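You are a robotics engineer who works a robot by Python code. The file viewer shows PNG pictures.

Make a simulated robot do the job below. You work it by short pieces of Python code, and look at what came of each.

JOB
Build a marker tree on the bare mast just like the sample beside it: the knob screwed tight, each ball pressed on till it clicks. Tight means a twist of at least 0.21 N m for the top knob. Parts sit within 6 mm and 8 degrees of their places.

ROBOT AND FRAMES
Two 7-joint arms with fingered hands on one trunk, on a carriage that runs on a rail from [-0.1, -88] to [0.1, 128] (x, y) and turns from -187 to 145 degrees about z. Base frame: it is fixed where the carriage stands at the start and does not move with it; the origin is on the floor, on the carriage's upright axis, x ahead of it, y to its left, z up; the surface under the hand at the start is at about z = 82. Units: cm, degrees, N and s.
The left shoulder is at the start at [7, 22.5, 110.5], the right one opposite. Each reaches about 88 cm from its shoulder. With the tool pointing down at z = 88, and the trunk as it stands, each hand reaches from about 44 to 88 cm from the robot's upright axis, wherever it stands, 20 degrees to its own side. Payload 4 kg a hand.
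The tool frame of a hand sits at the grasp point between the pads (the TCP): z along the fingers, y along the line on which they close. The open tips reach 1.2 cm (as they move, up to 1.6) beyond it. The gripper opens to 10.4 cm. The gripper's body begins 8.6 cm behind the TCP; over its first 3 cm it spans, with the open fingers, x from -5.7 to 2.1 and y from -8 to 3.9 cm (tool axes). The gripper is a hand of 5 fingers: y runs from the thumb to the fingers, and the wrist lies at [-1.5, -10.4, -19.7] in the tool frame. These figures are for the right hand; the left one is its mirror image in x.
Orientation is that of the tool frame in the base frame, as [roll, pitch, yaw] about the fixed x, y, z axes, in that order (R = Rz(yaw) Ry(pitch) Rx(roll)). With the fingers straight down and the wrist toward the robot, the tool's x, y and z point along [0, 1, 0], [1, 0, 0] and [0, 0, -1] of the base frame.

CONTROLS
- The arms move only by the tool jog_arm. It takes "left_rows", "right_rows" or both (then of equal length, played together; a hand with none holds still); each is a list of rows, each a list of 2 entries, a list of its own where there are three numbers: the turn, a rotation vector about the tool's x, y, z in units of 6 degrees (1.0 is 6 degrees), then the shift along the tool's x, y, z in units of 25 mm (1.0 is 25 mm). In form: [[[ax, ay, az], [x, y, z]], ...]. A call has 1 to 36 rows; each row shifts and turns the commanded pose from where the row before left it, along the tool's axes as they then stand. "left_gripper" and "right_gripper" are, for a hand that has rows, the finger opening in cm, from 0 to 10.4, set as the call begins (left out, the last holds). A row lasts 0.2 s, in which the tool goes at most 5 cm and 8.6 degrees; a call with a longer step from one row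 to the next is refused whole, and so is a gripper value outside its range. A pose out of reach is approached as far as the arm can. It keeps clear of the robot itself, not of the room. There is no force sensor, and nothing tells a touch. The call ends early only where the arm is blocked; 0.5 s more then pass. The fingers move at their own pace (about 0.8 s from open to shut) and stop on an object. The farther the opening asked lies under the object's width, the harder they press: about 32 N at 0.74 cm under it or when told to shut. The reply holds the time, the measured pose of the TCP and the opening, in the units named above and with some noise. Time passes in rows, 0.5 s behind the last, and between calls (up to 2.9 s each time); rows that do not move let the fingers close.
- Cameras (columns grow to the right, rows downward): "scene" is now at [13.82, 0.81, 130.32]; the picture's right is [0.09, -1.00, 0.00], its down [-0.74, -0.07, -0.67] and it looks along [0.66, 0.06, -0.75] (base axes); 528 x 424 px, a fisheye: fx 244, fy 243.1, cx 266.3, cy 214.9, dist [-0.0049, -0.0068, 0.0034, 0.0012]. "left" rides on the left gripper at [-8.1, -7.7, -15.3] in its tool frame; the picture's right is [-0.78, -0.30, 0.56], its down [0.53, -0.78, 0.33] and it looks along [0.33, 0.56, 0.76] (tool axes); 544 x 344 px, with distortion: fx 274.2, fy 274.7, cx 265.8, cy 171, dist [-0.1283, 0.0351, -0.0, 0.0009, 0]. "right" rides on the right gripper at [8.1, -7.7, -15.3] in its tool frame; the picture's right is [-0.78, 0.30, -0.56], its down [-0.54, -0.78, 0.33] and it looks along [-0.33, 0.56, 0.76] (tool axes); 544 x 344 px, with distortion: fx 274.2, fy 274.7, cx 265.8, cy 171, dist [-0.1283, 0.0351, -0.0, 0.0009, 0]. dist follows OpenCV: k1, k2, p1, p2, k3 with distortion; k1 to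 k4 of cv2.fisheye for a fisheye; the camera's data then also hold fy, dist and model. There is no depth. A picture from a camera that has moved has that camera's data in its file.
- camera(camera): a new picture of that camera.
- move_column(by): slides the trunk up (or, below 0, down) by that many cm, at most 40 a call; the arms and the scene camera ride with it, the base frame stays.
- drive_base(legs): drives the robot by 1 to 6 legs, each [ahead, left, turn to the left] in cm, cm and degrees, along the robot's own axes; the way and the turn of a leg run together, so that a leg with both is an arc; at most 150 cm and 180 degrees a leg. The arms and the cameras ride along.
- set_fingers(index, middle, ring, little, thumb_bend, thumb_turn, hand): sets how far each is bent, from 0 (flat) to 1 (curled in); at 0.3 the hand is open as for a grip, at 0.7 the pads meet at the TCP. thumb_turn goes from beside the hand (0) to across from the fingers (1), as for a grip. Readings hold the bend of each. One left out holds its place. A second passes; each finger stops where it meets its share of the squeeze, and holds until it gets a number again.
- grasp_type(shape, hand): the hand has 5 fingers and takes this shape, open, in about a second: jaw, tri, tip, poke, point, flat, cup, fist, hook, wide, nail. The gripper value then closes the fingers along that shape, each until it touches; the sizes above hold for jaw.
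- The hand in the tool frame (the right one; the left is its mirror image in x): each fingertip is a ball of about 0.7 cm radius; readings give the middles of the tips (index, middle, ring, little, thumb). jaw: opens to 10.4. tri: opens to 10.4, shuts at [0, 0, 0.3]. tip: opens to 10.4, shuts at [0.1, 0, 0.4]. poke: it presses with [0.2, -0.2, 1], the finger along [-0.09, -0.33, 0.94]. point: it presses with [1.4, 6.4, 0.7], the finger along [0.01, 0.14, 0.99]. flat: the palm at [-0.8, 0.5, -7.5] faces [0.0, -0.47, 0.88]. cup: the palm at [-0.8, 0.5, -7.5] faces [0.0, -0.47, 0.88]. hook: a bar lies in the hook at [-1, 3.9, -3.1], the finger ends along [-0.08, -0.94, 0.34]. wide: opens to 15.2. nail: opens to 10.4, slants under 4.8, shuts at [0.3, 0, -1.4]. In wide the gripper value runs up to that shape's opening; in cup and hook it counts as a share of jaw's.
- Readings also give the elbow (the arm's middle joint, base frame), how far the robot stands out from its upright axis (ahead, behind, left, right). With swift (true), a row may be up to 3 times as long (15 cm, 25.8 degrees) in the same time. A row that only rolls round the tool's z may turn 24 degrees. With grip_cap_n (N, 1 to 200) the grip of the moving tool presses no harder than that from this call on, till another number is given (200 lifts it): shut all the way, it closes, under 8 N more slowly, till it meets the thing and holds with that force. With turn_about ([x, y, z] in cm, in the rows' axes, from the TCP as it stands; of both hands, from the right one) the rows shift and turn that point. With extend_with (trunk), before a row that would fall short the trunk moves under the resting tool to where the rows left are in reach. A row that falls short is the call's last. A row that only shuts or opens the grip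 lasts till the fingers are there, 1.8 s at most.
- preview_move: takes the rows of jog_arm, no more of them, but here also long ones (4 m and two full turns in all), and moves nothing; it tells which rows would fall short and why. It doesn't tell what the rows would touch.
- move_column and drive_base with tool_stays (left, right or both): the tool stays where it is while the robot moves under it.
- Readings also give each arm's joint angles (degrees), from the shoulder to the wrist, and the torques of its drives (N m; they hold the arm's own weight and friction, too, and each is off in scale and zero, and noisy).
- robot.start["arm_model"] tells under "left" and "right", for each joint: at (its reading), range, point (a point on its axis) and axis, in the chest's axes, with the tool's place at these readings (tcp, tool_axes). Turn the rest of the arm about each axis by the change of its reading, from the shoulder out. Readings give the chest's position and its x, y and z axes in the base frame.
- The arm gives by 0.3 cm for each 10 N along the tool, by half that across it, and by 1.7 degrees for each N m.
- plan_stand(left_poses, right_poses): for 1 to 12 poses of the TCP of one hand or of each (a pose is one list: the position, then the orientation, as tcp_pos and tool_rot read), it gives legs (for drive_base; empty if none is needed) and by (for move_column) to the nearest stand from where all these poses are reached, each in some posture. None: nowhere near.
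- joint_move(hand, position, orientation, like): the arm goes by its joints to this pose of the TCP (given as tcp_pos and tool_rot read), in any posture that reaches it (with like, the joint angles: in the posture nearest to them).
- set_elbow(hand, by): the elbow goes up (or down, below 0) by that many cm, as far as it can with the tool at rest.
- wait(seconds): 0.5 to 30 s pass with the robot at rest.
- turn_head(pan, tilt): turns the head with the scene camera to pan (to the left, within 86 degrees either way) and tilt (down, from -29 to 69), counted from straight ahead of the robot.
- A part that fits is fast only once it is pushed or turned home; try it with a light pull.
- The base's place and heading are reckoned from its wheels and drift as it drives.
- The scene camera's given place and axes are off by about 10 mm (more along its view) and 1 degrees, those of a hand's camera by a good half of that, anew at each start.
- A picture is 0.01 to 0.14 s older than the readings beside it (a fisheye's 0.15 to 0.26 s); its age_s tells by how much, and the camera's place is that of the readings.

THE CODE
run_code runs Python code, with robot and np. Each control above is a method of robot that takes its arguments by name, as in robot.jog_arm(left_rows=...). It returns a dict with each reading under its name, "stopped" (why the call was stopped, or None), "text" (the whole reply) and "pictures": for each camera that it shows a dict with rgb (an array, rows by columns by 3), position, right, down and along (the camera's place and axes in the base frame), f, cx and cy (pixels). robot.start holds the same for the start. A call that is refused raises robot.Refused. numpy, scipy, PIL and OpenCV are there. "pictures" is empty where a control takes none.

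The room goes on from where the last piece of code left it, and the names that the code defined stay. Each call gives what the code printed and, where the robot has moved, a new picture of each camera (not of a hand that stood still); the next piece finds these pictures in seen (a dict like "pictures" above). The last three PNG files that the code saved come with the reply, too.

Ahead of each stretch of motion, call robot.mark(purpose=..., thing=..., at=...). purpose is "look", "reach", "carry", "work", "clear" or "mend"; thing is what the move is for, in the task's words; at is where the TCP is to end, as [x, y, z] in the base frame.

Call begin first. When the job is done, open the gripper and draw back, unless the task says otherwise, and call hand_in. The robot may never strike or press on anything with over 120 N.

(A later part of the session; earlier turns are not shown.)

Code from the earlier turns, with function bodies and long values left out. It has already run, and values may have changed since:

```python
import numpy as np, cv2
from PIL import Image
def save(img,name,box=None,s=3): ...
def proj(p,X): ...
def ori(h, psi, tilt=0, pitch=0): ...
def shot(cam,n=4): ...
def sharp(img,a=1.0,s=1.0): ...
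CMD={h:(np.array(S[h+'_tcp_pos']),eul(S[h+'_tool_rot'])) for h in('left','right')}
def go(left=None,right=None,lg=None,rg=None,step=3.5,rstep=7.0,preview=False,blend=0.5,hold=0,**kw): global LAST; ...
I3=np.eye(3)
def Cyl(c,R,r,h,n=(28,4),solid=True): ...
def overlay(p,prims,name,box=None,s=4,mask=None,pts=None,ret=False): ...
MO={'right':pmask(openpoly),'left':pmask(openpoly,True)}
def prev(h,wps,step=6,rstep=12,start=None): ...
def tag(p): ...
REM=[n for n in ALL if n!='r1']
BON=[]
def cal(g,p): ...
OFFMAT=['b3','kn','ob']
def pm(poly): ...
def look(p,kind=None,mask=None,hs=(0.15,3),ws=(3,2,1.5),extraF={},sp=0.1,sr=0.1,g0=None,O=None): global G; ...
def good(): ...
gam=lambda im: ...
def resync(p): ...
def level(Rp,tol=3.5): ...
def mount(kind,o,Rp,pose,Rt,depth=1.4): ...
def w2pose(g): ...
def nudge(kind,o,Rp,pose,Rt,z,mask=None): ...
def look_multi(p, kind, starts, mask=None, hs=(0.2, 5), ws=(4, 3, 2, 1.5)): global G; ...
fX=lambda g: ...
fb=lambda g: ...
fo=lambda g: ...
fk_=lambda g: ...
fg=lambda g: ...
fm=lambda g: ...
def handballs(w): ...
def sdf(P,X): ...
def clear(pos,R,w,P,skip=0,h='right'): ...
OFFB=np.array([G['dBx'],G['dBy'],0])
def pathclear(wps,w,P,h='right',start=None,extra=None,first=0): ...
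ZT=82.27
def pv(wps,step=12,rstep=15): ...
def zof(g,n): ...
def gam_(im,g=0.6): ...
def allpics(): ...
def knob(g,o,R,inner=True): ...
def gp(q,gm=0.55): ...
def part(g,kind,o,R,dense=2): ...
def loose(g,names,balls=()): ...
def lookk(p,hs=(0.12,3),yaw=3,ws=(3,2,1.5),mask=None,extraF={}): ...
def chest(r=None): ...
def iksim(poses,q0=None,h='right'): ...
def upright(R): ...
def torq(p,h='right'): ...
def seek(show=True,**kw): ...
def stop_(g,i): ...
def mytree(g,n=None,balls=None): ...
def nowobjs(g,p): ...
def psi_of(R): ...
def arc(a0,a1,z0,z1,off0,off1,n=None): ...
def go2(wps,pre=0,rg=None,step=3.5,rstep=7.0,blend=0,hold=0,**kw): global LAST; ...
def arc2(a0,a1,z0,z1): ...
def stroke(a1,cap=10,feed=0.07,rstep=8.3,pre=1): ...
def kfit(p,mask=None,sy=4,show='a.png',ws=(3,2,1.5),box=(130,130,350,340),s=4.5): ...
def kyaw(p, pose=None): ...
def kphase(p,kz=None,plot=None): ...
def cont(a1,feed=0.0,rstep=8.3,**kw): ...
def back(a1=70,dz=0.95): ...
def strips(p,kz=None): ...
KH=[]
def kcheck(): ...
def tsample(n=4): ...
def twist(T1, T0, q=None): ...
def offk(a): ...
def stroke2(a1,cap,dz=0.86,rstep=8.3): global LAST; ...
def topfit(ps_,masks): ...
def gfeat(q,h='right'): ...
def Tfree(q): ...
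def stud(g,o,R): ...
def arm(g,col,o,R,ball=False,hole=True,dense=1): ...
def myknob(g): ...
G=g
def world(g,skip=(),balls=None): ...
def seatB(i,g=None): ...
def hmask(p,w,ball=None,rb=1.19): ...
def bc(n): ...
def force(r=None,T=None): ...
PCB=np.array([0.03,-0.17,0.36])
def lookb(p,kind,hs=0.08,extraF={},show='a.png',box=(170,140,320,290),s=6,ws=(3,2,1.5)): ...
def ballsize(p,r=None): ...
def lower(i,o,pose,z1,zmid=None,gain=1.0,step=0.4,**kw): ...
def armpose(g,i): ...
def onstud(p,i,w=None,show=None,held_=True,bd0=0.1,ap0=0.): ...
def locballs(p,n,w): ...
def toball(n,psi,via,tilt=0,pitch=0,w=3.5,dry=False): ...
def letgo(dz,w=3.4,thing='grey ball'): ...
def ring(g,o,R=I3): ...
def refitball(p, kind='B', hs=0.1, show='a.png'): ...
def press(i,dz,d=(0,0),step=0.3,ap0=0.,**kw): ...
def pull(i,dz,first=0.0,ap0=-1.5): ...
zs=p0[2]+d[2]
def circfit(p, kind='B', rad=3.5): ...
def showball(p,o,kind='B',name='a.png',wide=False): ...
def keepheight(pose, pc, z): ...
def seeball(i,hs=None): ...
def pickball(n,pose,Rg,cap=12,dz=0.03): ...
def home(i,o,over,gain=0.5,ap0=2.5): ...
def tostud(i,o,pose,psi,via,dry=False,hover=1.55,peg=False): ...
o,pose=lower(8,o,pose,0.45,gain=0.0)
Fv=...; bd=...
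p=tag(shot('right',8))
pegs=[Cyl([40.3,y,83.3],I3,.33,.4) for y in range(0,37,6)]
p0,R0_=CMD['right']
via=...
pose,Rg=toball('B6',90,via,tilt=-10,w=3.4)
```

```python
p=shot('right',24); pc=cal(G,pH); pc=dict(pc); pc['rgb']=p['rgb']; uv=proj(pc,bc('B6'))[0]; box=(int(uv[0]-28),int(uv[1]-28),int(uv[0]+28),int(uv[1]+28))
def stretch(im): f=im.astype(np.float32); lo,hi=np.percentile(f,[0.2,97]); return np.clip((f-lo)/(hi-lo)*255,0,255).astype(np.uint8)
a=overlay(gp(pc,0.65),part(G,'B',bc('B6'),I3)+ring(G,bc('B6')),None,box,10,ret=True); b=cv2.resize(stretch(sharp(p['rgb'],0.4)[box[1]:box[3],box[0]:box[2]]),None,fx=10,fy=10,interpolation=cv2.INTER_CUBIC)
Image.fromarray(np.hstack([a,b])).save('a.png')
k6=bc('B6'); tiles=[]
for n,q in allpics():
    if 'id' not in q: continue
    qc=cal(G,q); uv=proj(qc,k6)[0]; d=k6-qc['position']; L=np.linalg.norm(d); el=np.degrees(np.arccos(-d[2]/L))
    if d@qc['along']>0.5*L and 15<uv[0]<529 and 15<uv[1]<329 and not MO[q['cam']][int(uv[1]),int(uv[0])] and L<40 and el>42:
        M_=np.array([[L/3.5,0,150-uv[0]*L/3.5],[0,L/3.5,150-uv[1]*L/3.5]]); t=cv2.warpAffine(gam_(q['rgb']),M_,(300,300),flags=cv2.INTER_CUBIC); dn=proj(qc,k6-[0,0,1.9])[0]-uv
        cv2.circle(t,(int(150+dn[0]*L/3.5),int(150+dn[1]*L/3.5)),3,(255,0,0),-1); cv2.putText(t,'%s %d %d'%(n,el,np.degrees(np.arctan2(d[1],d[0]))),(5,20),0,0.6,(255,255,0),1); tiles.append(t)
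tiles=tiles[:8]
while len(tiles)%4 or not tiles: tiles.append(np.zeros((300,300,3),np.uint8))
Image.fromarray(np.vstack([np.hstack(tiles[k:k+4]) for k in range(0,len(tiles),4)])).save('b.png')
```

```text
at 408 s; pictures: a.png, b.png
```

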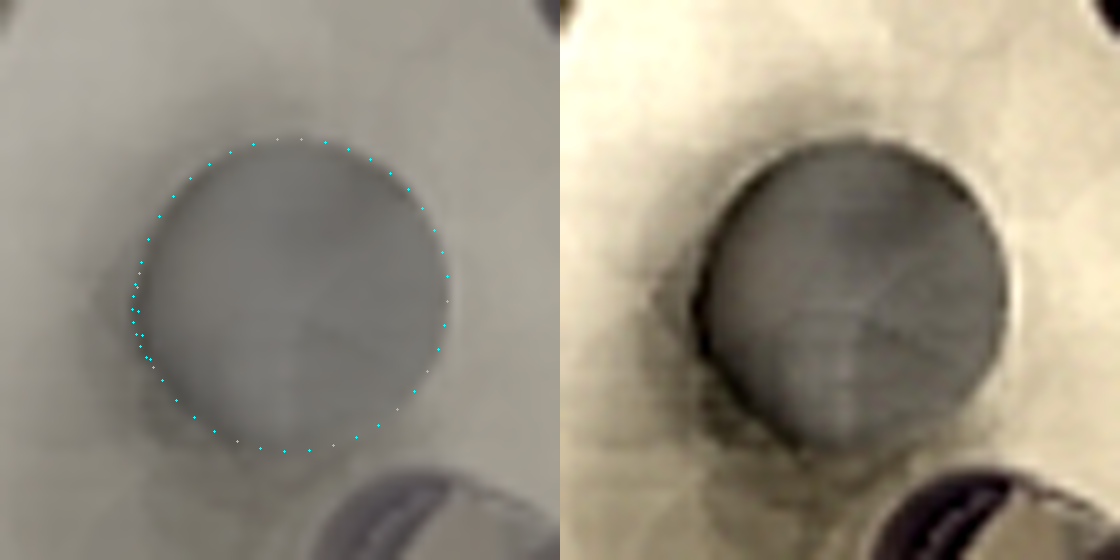

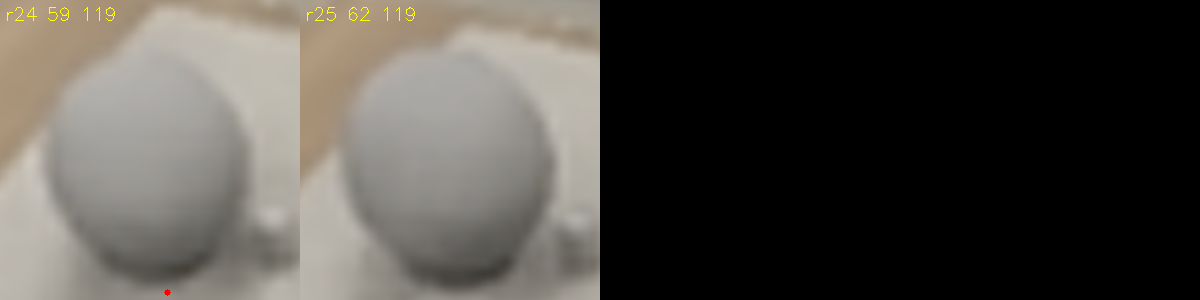

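```python
o,pose=pickball('B6',pose,Rg)
via=lambda tp,tR:[(np.array([43,24,96.0]),ori('right',72,-10),4.8),(np.array([51,-10,105.5]),ori('right',20,-10),4.8),(np.array([54,-22,107.0]),ori('right',2,-10),4.6),(tp+[-0.9,-0.3,1.3],tR,3.2)]
tostud(10,o,pose,0,via,dry=True)
```

```text
right t 408.9 tcp [38.87 35.62 84.41] err [ 0.02 -0.22  0.07] rot err [ 0.37 -0.04  0.27] open 3.51 q [74.8, 25.1, -107.8, 113.9, 50.1, -38.5, 10.2]
right t 410.0 tcp [38.87 35.62 84.45] err [ 0.02 -0.22  0.11] rot err [ 0.37 -0.14  0.27] open 2.15 q [74.8, 25.1, -107.8, 113.9, 50.1, -38.5, 10.2]
[[0.01, 1.68, 0.29], [-0.02, -1.51, 0.3]]
corr [ 0.12  0.13 -0.02] [0.13]
expected in hand [0.05 0.02 0.39]
shift px [ 1.3 -1. ] in hand [0.01 0.2  0.32]
in hand [-0.02  0.23  0.38] tips [-0.01  0.08  0.29] ball moved [0.06 0.21 0.02]
19 rows: held 0.3, held 2.0, held 4.2, held 6.9, held 9.5, held 11.6, held 13.0, held 14.2, held 15.4, held 16.6, little 13.9, ring 11.5, index 8.8, index 7.0, index 4.6, index 3.8, index 2.7, held 1.3, held 0.4
19 every row is in reach
right fingertips at the last pose, as now bent (base frame): [[61.6, -24.6, 102.7], [59.6, -24.6, 108.1], [59.3, -26.0, 109.2], [59.2, -27.0, 109.9], [58.4, -24.6, 102.7]]
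at 410 s; pictures: scene, right, a.png
```

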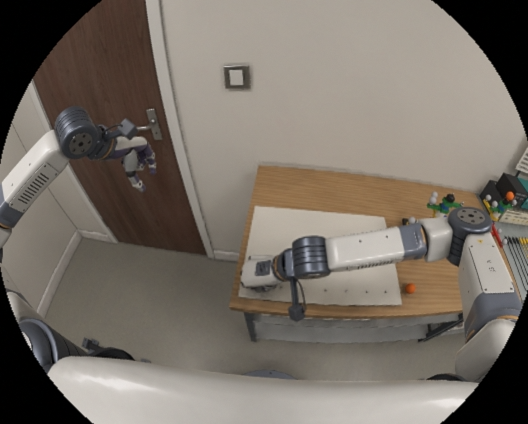

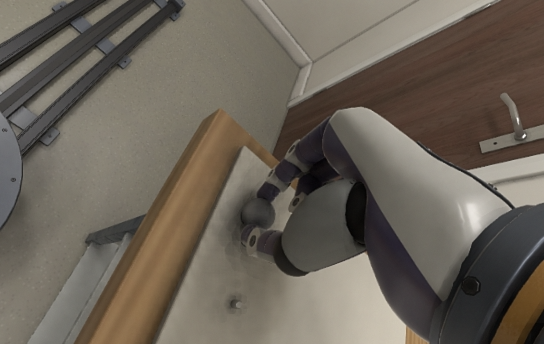

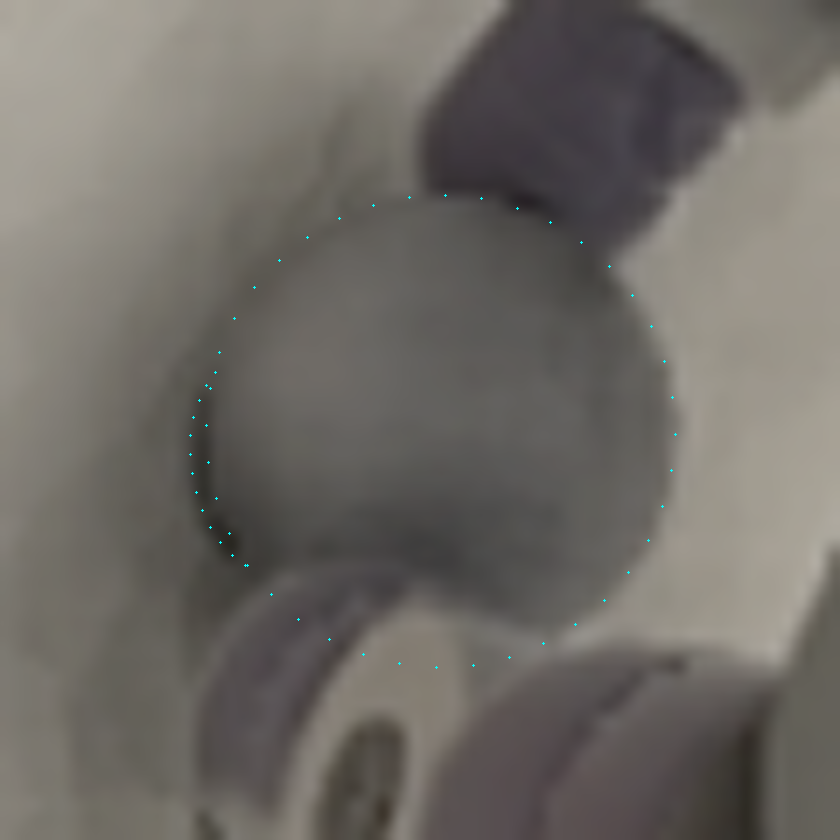

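```python
o=keepheight(pose,cal(G,pL),bc('B6')[2]+0.07); print(G['_ho'])
o,pose=tostud(10,o,pose,0,via,peg=True)
```

```text
[0.01 0.2  0.32]
right t 414.6 tcp [ 60.1  -24.74 105.3 ] err [ 0.13 -0.26  0.19] rot err [-0.04  0.02 -0.15] open 2.1 q [98.4, 74.9, -97.0, 82.8, 76.6, -56.2, 9.1]
part [ 60.25 -24.78 104.87] [ -0.16  -0.03 -90.53] off mast [-0.56 -5.67] slip [ 0. -0.  0.  0.  0.  0.] corr [-0.01  0.02  0.05] [0.37]
ball in hand [0.   0.2  0.32] tips [[0.15, 1.63, 0.24], [0.0, -1.64, 0.29]] F [ 0.53 -0.26 -0.35]
shift px [0.4 1.2] in hand [-0.06  0.13  0.33]
off seat [ 0.04 -0.3   1.51] hand-cmd [ 0.08 -0.25  0.08] {'ya10': -0.75, 'ap10': 0.48, 'ax10': -0.01, 'ay10': 0.03}
at 415 s; pictures: scene, right, a.png
```

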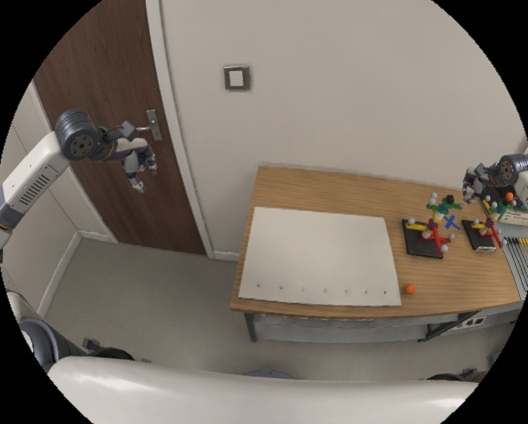

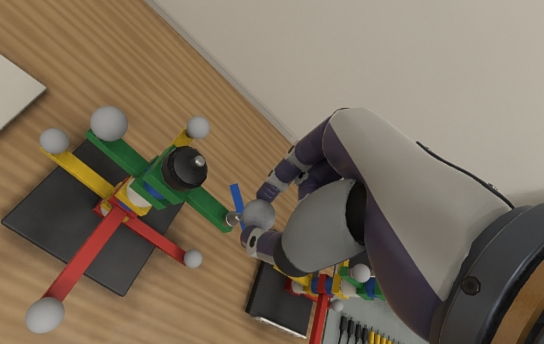

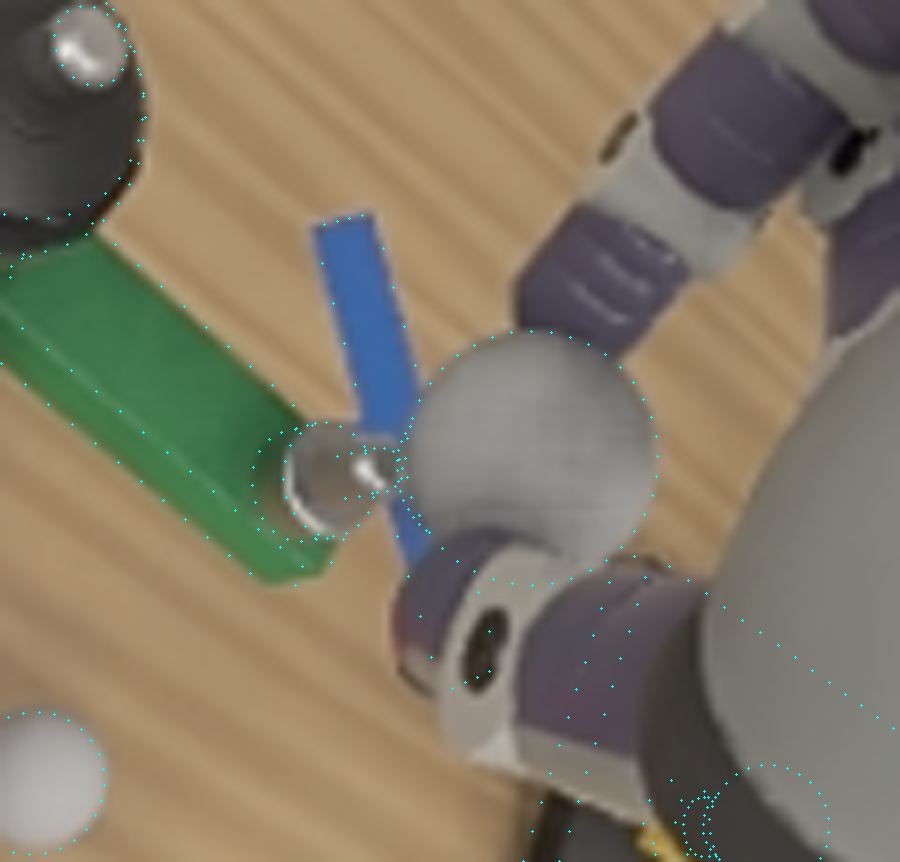

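```python
o=keepheight(pose,cal(G,pL),o[2]+0.1); print(G['_ho'],o-seatB(10))
o,pose=lower(10,o,pose,1.15,gain=0.9)
```

```text
[-0.    0.08  0.21] [-0.02 -0.23  1.61]
right t 415.4 tcp [ 59.94 -24.44 104.72] err [-0.04 -0.17  0.07] rot err [-0.14 -0.08 -0.13] open 2.23 q [97.8, 75.0, -97.1, 83.4, 76.1, -55.6, 9.8]
part [ 60.14 -24.57 104.54] [ -0.06  -0.1  -90.45] off mast [-0.66 -5.46] slip [ 0. -0.  0.  0.  0.  0.] corr [ 0.03 -0.01  0.14] [0.36]
ball in hand [-0.    0.08  0.21] tips [[-0.02, 1.7, 0.24], [0.0, -1.64, 0.29]] F [ 0.82 -0.26 -1.1 ]
shift px [0.2 0.1] in hand [-0.02  0.08  0.21]
off seat [-0.   -0.06  1.18] hand-cmd [ 0.08 -0.25  0.1 ] {'ya10': -0.7, 'ap10': 0.45, 'ax10': -0.01, 'ay10': 0.04}
at 415 s; pictures: scene, right, a.png
```

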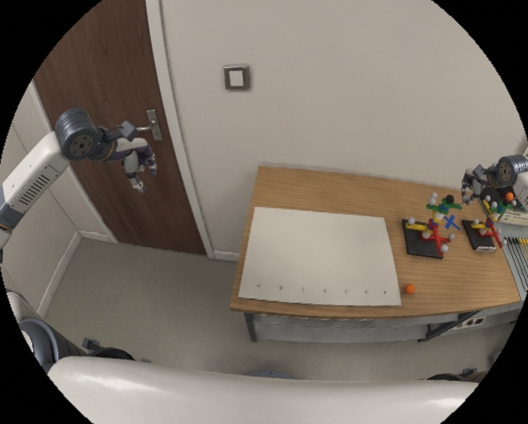

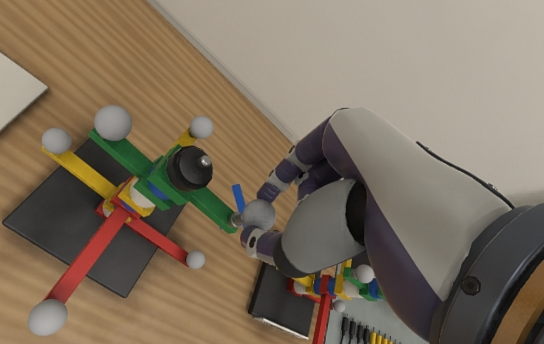

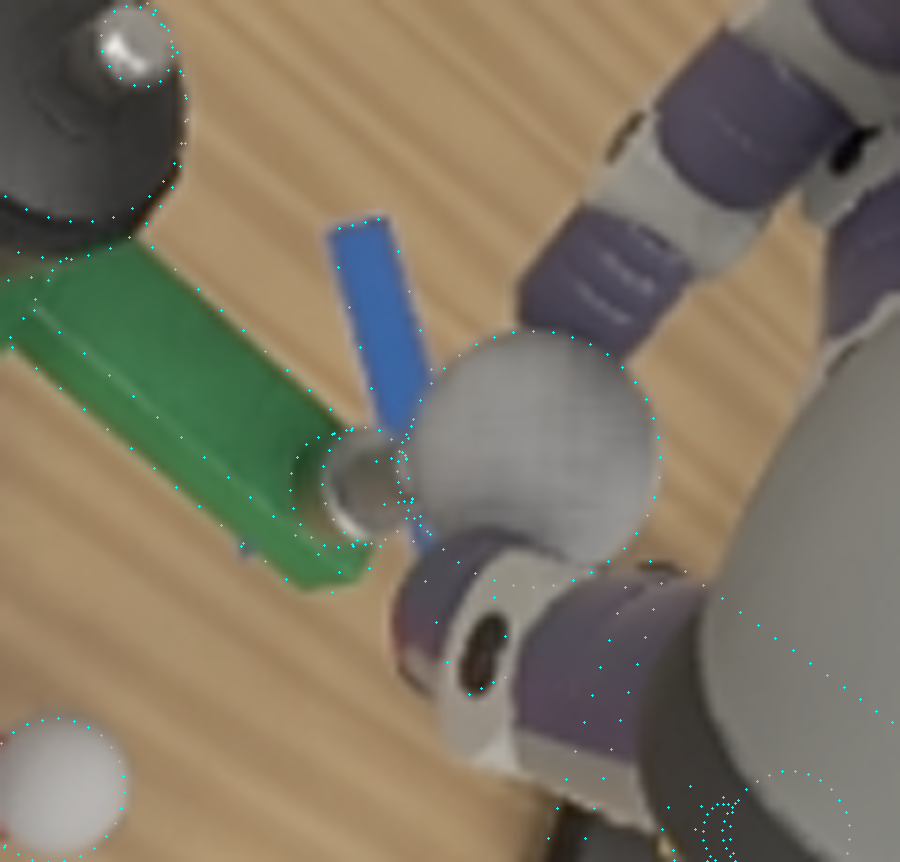

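```python
o,pose=lower(10,o,pose,0.45,gain=1.0)
```

```text
right t 416.4 tcp [ 59.91 -24.32 103.99] err [-0.08 -0.1   0.07] rot err [-0.15 -0.08 -0.23] open 2.24 q [96.9, 75.0, -97.3, 83.5, 75.7, -54.7, 10.3]
part [ 60.13 -24.52 103.73] [ -0.08  -0.12 -90.44] off mast [-0.67 -5.41] slip [-0. -0. -0.  0.  0.  0.] corr [ 0.07 -0.04  0.07] [0.35]
ball in hand [-0.02  0.07  0.21] tips [[-0.02, 1.7, 0.24], [0.0, -1.64, 0.29]] F [ 0.9   0.   -1.13]
shift px [ 0.1 -0. ] in hand [-0.02  0.08  0.21]
off seat [ 0.03 -0.01  0.38] hand-cmd [ 0.07 -0.25  0.02] {'ya10': -0.94, 'ap10': 0.58, 'ax10': -0.02, 'ay10': 0.05}
at 416 s; pictures: scene, right, a.png
```

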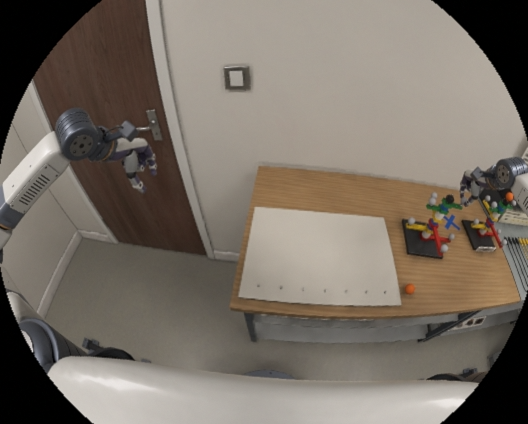

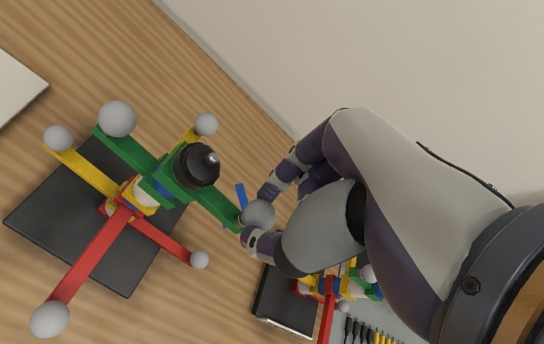

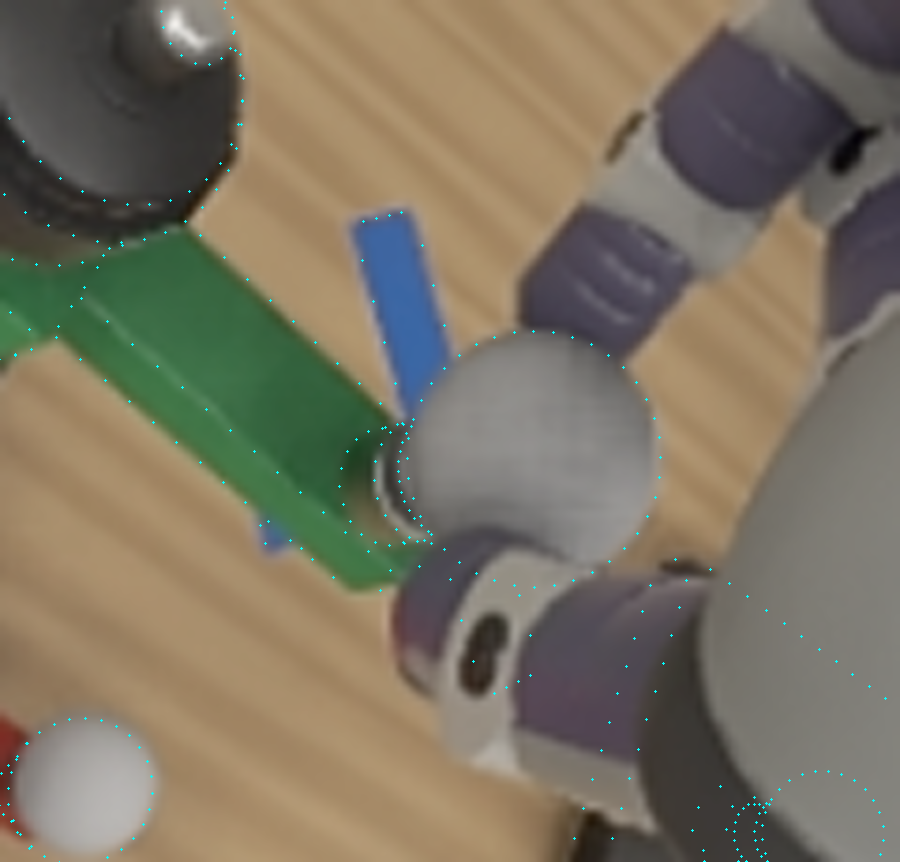

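```python
bd,ap,Fv=home(10,o,1.1,ap0=2.0); Image.open('a.png').save('b.png')
if bd<0.12 and Fv[2]<-5.5: bd,ap,Fv=pull(10,zs+0.28-CMD['right'][0][2],ap0=-0.5)
```

```text
right t 417.8 tcp [ 60.07 -24.53 103.09] err [ 0.1  -0.32  0.65] rot err [-0.15 -0.57 -0.15] open 2.29 q [95.5, 75.1, -97.4, 83.5, 75.1, -52.8, 11.0]
ball above its seat -0.07 (+-0.03) arm pitch 3.0 yaw -0.8 [0.35]
F [ 0.41  1.92 -7.69] [[-0.01, 1.67, 0.26], [-0.13, -1.52, 0.24]]
right t 419.2 tcp [ 60.05 -24.41 103.82] err [ 0.08 -0.2   0.  ] rot err [-0.04  0.12  0.13] open 2.19 q [96.2, 75.1, -96.6, 83.5, 75.6, -54.6, 10.2]
ball above its seat -0.03 (+-0.03) arm pitch -2.0 yaw -1.3 [0.34]
F [ 0.93 -3.03  1.34] tips [[0.11, 1.67, 0.35], [0.09, -1.6, 0.27]]
at 419 s; pictures: scene, b.png, a.png
```

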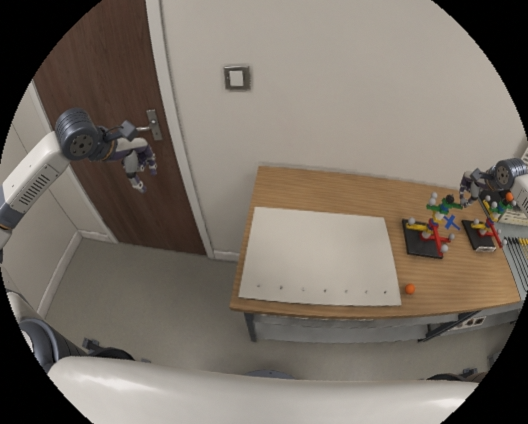

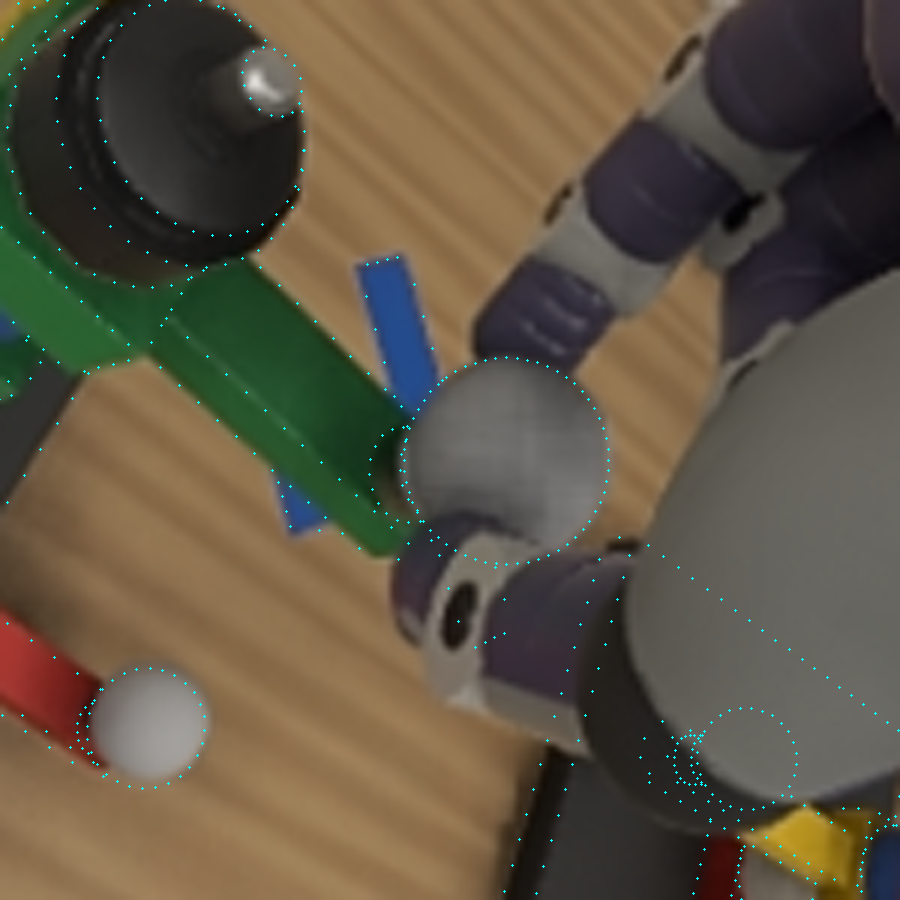

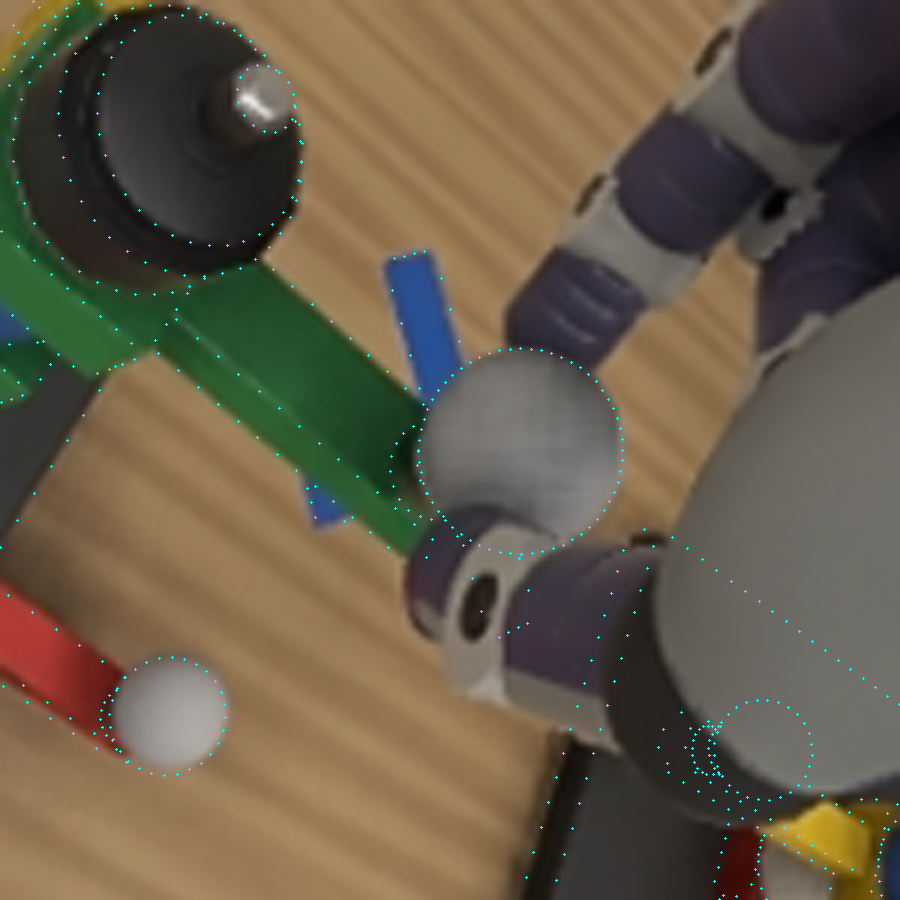

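```python
r=letgo(0.28); BON.append(10); G['ap10']=0.
p=tag(shot('right',16)); onstud(p,10,held_=False); pR10=p
_,_,pose,out=look(p,None,hmask(p,3.4),extraF={'kz':(G['kz'],0.1)}); print('kz',G['kz'])
Image.fromarray(cv2.resize(np.clip(np.vstack([strips(*KH[-1]),strips(gp(p))]),0,255).astype(np.uint8),None,fx=3,fy=2.5,interpolation=cv2.INTER_CUBIC)).save('a.png')
k6=bc('ob'); tiles=[]
for n,q in allpics():
    if 'id' not in q: continue
    qc=cal(G,q); uv=proj(qc,k6)[0]; d=k6-qc['position']; L=np.linalg.norm(d); el=np.degrees(np.arccos(-d[2]/L))
    if d@qc['along']>0.5*L and 15<uv[0]<529 and 15<uv[1]<329 and not MO[q['cam']][int(uv[1]),int(uv[0])] and L<45 and el>35:
        M_=np.array([[L/4.5,0,150-uv[0]*L/4.5],[0,L/4.5,150-uv[1]*L/4.5]]); t=cv2.warpAffine(gam_(q['rgb']),M_,(300,300),flags=cv2.INTER_CUBIC); dn=proj(qc,k6-[0,0,2.3])[0]-uv
        cv2.circle(t,(int(150+dn[0]*L/4.5),int(150+dn[1]*L/4.5)),3,(255,0,0),-1); cv2.putText(t,'%s %d %d'%(n,el,np.degrees(np.arctan2(d[1],d[0]))),(5,20),0,0.6,(255,255,0),1); tiles.append((-el,len(tiles),t))
tiles=[t for *_,t in sorted(tiles)][:8]
while len(tiles)%4 or not tiles: tiles.append(np.zeros((300,300,3),np.uint8))
Image.fromarray(np.vstack([np.hstack(tiles[k:k+4]) for k in range(0,len(tiles),4)])).save('b.png')
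```

```text
right t 420.1 tcp [ 59.83 -24.34 103.54] err [-0.14 -0.13  0.  ] rot err [-0.05 -0.18 -0.12] open 3.47 q [95.9, 75.0, -96.7, 83.4, 75.4, -54.2, 10.4]
ball above its seat 0.02 (+-0.02) arm pitch 1.6 yaw -1.1 [0.31]
corr [ 0.04 -0.01  0.15] [0.37]
kz 102.52923933798519
at 420 s; pictures: scene, right, a.png, b.png
```

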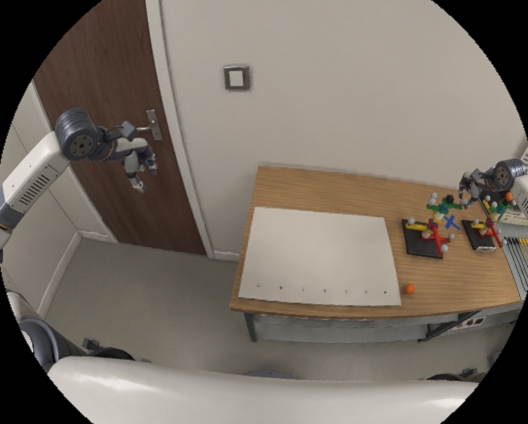

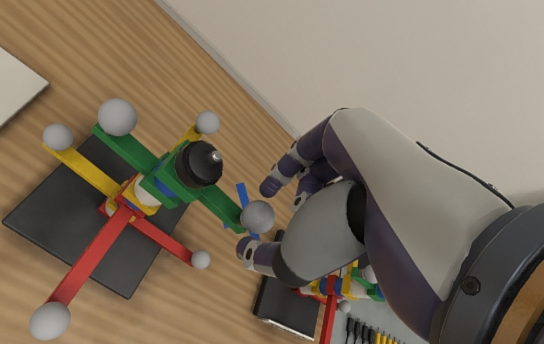

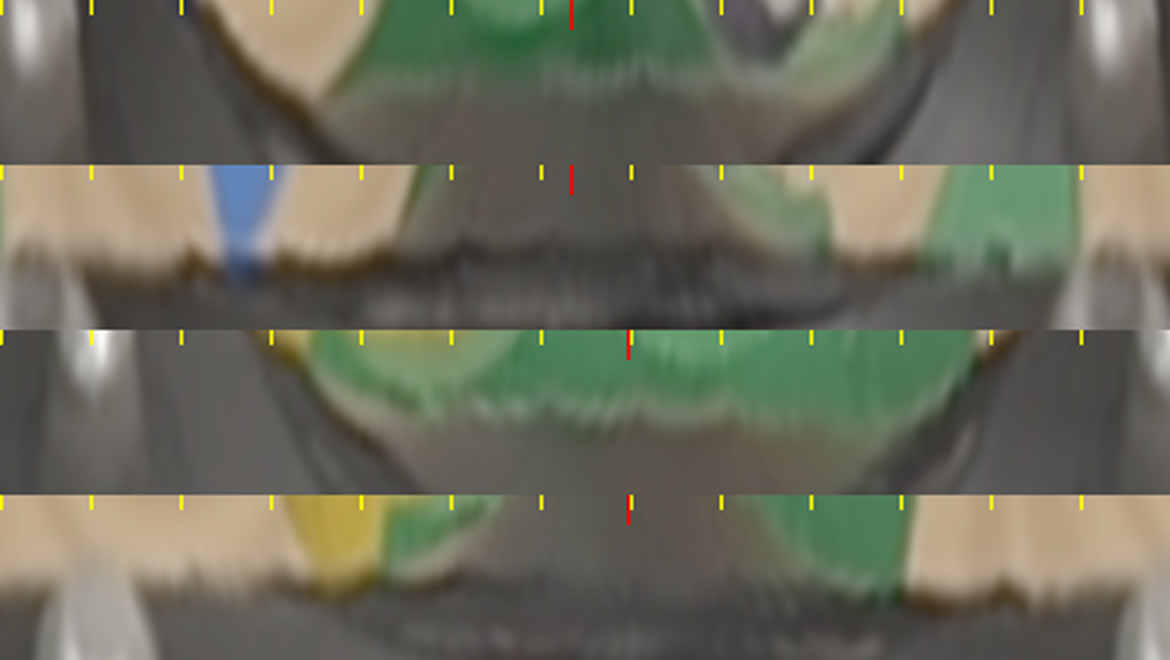

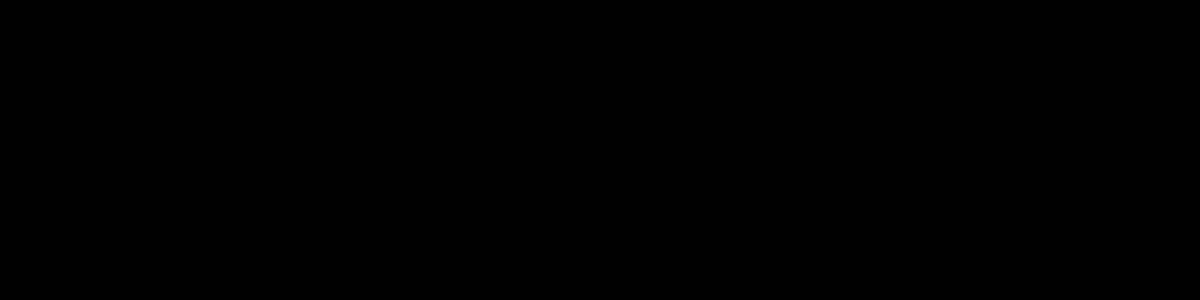

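```python
G['kz']=102.48; G['ap10']=0.6
def toball(n,psi,via,tilt=0,pitch=0,w=3.5,dry=False,setw=False):
    R=ori('right',psi,tilt,pitch); pg=bc(n)+[0,0,0.0]-R@PCB-OFFB+[0,0.15,0]
    wps=via+[(pg+[0,0,7],R,4.5),(pg+[0,0,2.7],R,2.8)]
    if dry: pathclear(wps,w,world(G)); prev('right',wps+[(pg,R)],step=9,rstep=14); return
    robot.mark(purpose='reach',thing='orange ball' if n=='ob' else 'grey ball',at=pg.tolist())
    r=go(right=wps,rg=w if setw else None); p=shot('right',10); globals()['pH']=p; return locballs(p,n,w),R
p0,R0_=CMD['right']
via=[(p0+[0,0,2.4],R0_,2.2),(np.array([53,-23.5,106.0]),ori('right',2,-12),4.2),(np.array([43.5,-12,98.0]),ori('right',8,-18),4.8)]
toball('ob',10,via,tilt=-20,w=4.3,dry=True)
R=ori('right',10,-20); print(clear(seatB('o')-R@PCB,R,4.3,world(G)))
```

```text
11 rows: index 0.8, index 0.2, index 0.2, index 2.5, index 4.8, index 5.1, index 5.0, index 6.0, thumb 5.3, thumb 3.1, thumb 1.7
11 every row is in reach
right fingertips at the last pose, as now bent (base frame): [[43.5, -8.0, 83.8], [40.7, -7.3, 89.4], [40.5, -8.7, 90.8], [40.5, -9.7, 91.7], [38.7, -8.8, 83.9]]
{'thumb': 2.0, 'index': 2.05, 'middle': 4.36}
at 420 s; pictures: scene
```

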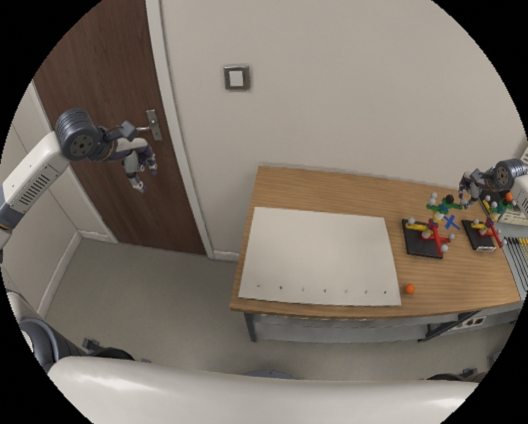

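```python
import inspect
p0,R0_=CMD['right']
via=[(p0+[0,0,3.6],R0_,2.2),(np.array([53,-23.5,107.5]),ori('right',2,-12),4.2),(np.array([43.5,-12,98.0]),ori('right',8,-18),4.8)]
toball('ob',10,via,tilt=-20,w=4.3,dry=True)
print(bc('ob'),seatB('o'),REM,PCB,OFFB)
p=shot('scene',6); save(p['rgb'],'a.png',None,2)
```

```text
12 rows: index 1.0, index 1.2, index 1.3, index 1.9, index 4.0, index 5.7, index 5.4, index 5.2, index 6.2, thumb 5.2, thumb 3.0, thumb 1.7
12 every row is in reach
right fingertips at the last pose, as now bent (base frame): [[43.5, -8.0, 83.8], [40.7, -7.4, 89.4], [40.5, -8.7, 90.8], [40.5, -9.7, 91.7], [38.7, -8.8, 83.9]]
[41.04 -8.25 83.79] [ 60.81 -19.11 105.93] ['ob'] [ 0.03 -0.17  0.36] [0.12 0.18 0.  ]
at 420 s; pictures: scene, a.png
```

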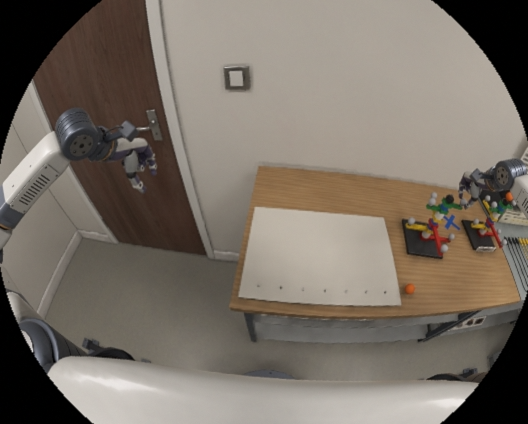

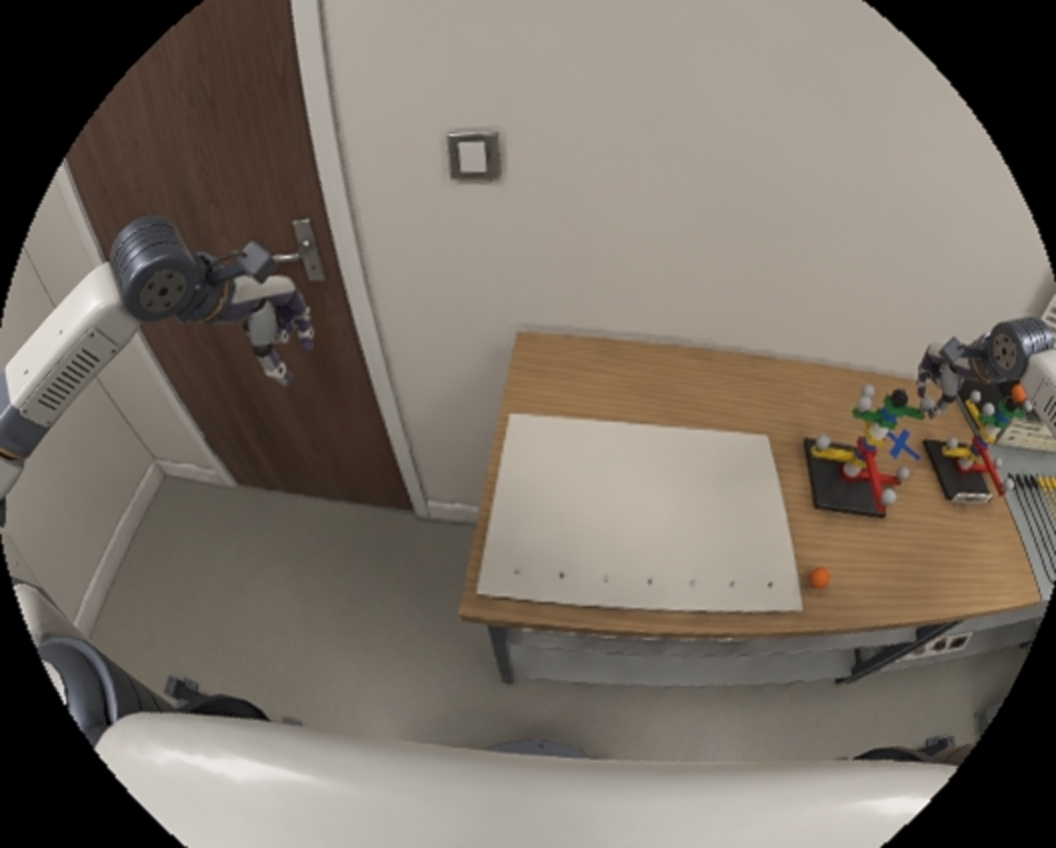

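```python
pose,Rg=toball('ob',10,via,tilt=-20,w=4.3,setw=True)
pc=cal(G,pH); uv=proj(pc,bc('ob'))[0]; print(uv)
u,v=uv.round().astype(int)
save(gp(pc,0.7)['rgb'],'b.png',(u-40,v-40,u+40,v+40),11)
```

```text
right t 423.0 tcp [41.14 -8.39 86.99] err [ 0.07 -0.23  0.15] rot err [-0.   0.   0.1] open 4.45 q [77.3, 84.9, -114.7, 131.2, 15.1, -55.9, 61.2]
corr [-0.05 -0.19  0.23] [0.37]
ob moved [ 0.08 -0.09  0.  ]
[226.52 218.5 ]
at 423 s; pictures: scene, right, a.png, b.png
```

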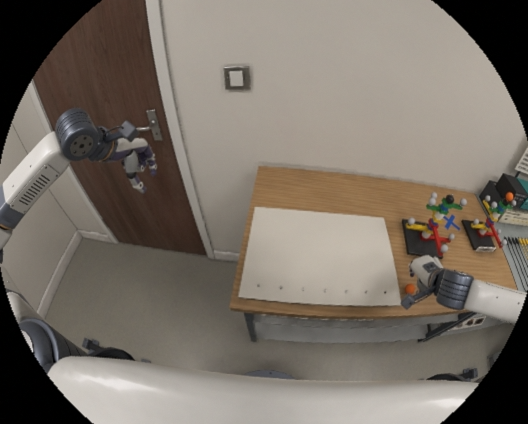

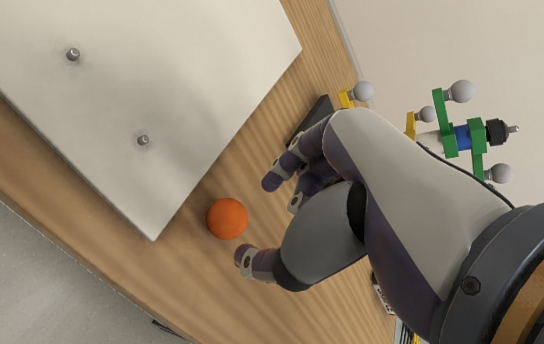

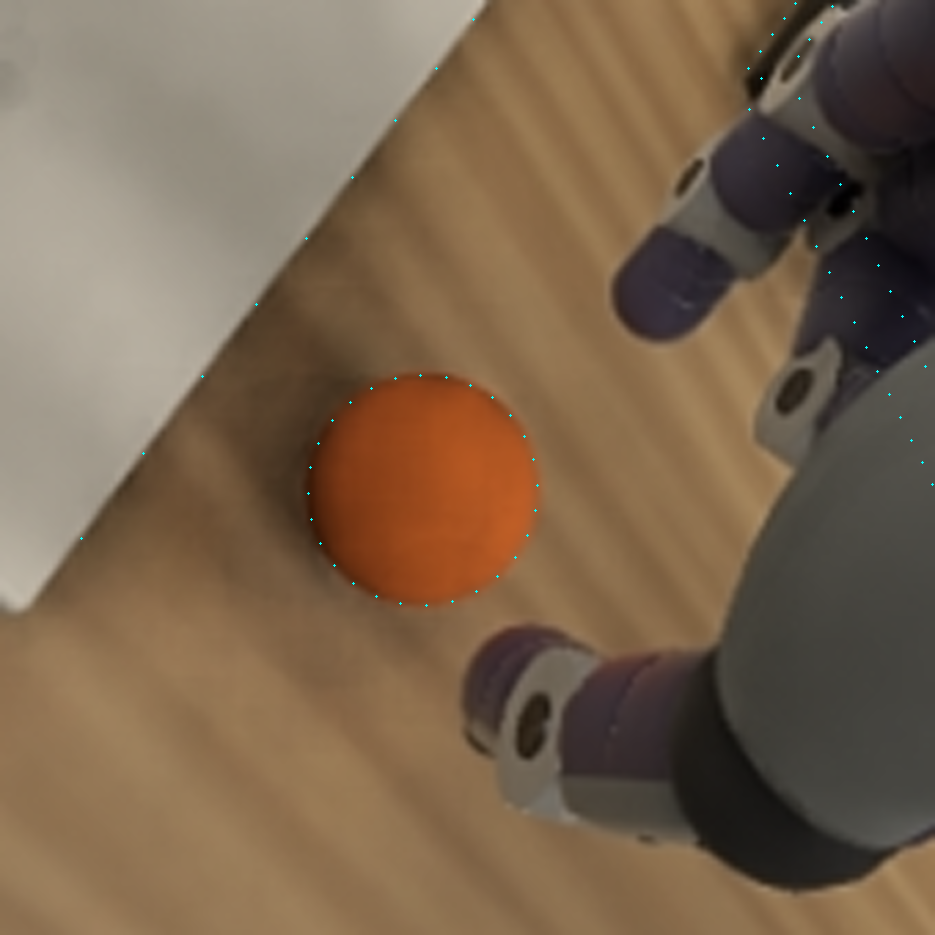

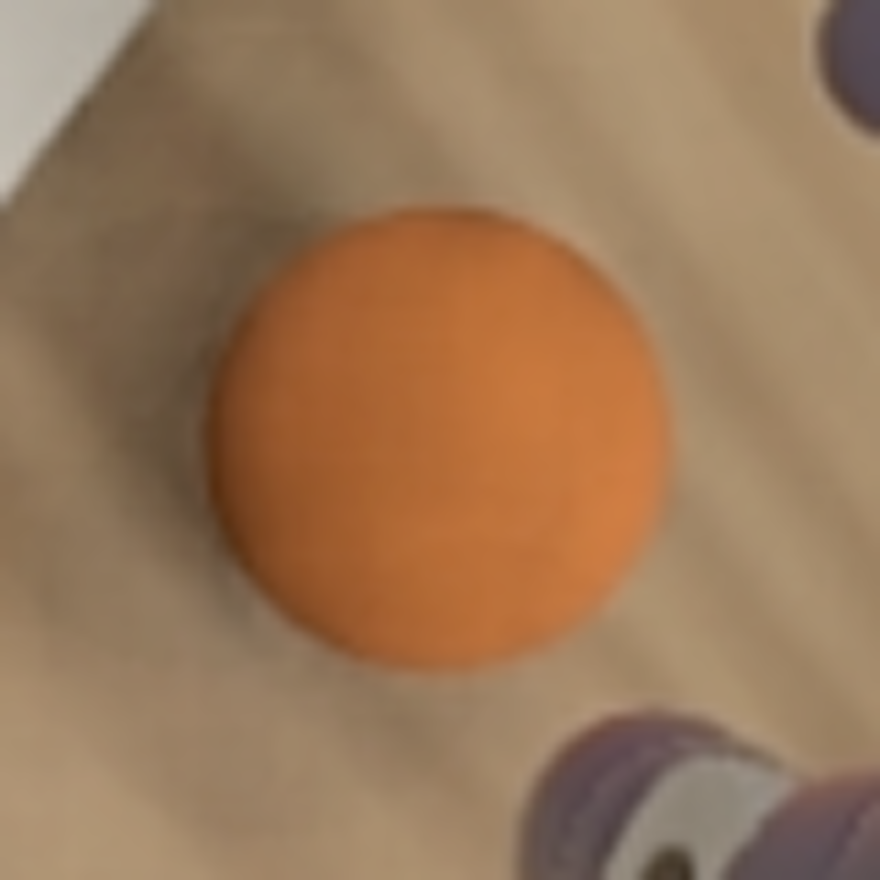

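```python
cands=[]
def isp(v): return isinstance(v,dict) and 'rgb' in v and 'position' in v
for k,v in list(globals().items()):
    if isp(v): cands.append((k,v))
    elif isinstance(v,(list,tuple)) and len(v) and len(v)<2000:
        for j,x in enumerate(v):
            if isp(x): cands.append(('%s[%d]'%(k,j),x))
            elif isinstance(x,dict) and 'pictures' in x and x['pictures']:
                for c,q in x['pictures'].items(): cands.append(('%s[%d]%s'%(k,j,c),q))
print(len(cands))
rows=[]
for k,p in cands:
    if p['rgb'].shape[1]!=544: continue
    d=bc('ob')-np.array(p['position']); D=np.linalg.norm(d)
    if d@np.array(p['along'])/D<0.6 or D>45: continue
    try: uv=proj(p,bc('ob'))[0]
    except Exception as e: continue
    if not(25<uv[0]<519 and 25<uv[1]<319): continue
    c=p['rgb'][int(uv[1])-2:int(uv[1])+3,int(uv[0])-2:int(uv[0])+3].mean((0,1))
    if c[0]>2*c[1]*0.85 and c[0]>2.5*c[2]: rows.append((np.degrees(np.arcsin(-d[2]/D)),np.degrees(np.arctan2(-d[1],-d[0])),D,k,p,uv))
rows.sort(key=lambda r:r[0]); print(len(rows))
for r_ in rows[:40]: print(np.round(r_[:3],0),r_[3])
```

```text
124
7
[ 44. 130.  21.] pH
[ 45. 132.  21.] pc
[ 55. 125.  21.] r48
[ 55. 125.  21.] r47
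[ 57. 124.  22.] r46
[ 71. 132.  19.] pkn
[  87. -159.   24.] pR4
at 423 s; pictures: none, as the robot has not moved
```

```python
ims=[]
for e,a,D,k,p,uv in rows:
    u,v=uv.round().astype(int); im=p['rgb'][max(v-32,0):v+32,max(u-32,0):u+32]
    im=cv2.resize((255*(im/255.)**0.7).astype(np.uint8),(320,320),interpolation=cv2.INTER_CUBIC); ims.append(im)
ims.append(ims[0]*0)
Image.fromarray(np.vstack([np.hstack(ims[:4]),np.hstack(ims[4:8])])).save('a.png')
print(ZT,G['oz0'],G['gz'],G['zm'],OFFMAT)
# sample's top ball as seen by the scene camera
p=shot('scene',12); save(gp(p,0.8)['rgb'],'b.png',(400,175,528,300),8)
```

```text
82.27 1.52 1.1881245540470475 82.93315071608059 ['b3', 'kn', 'ob']
at 423 s; pictures: a.png, b.png
```

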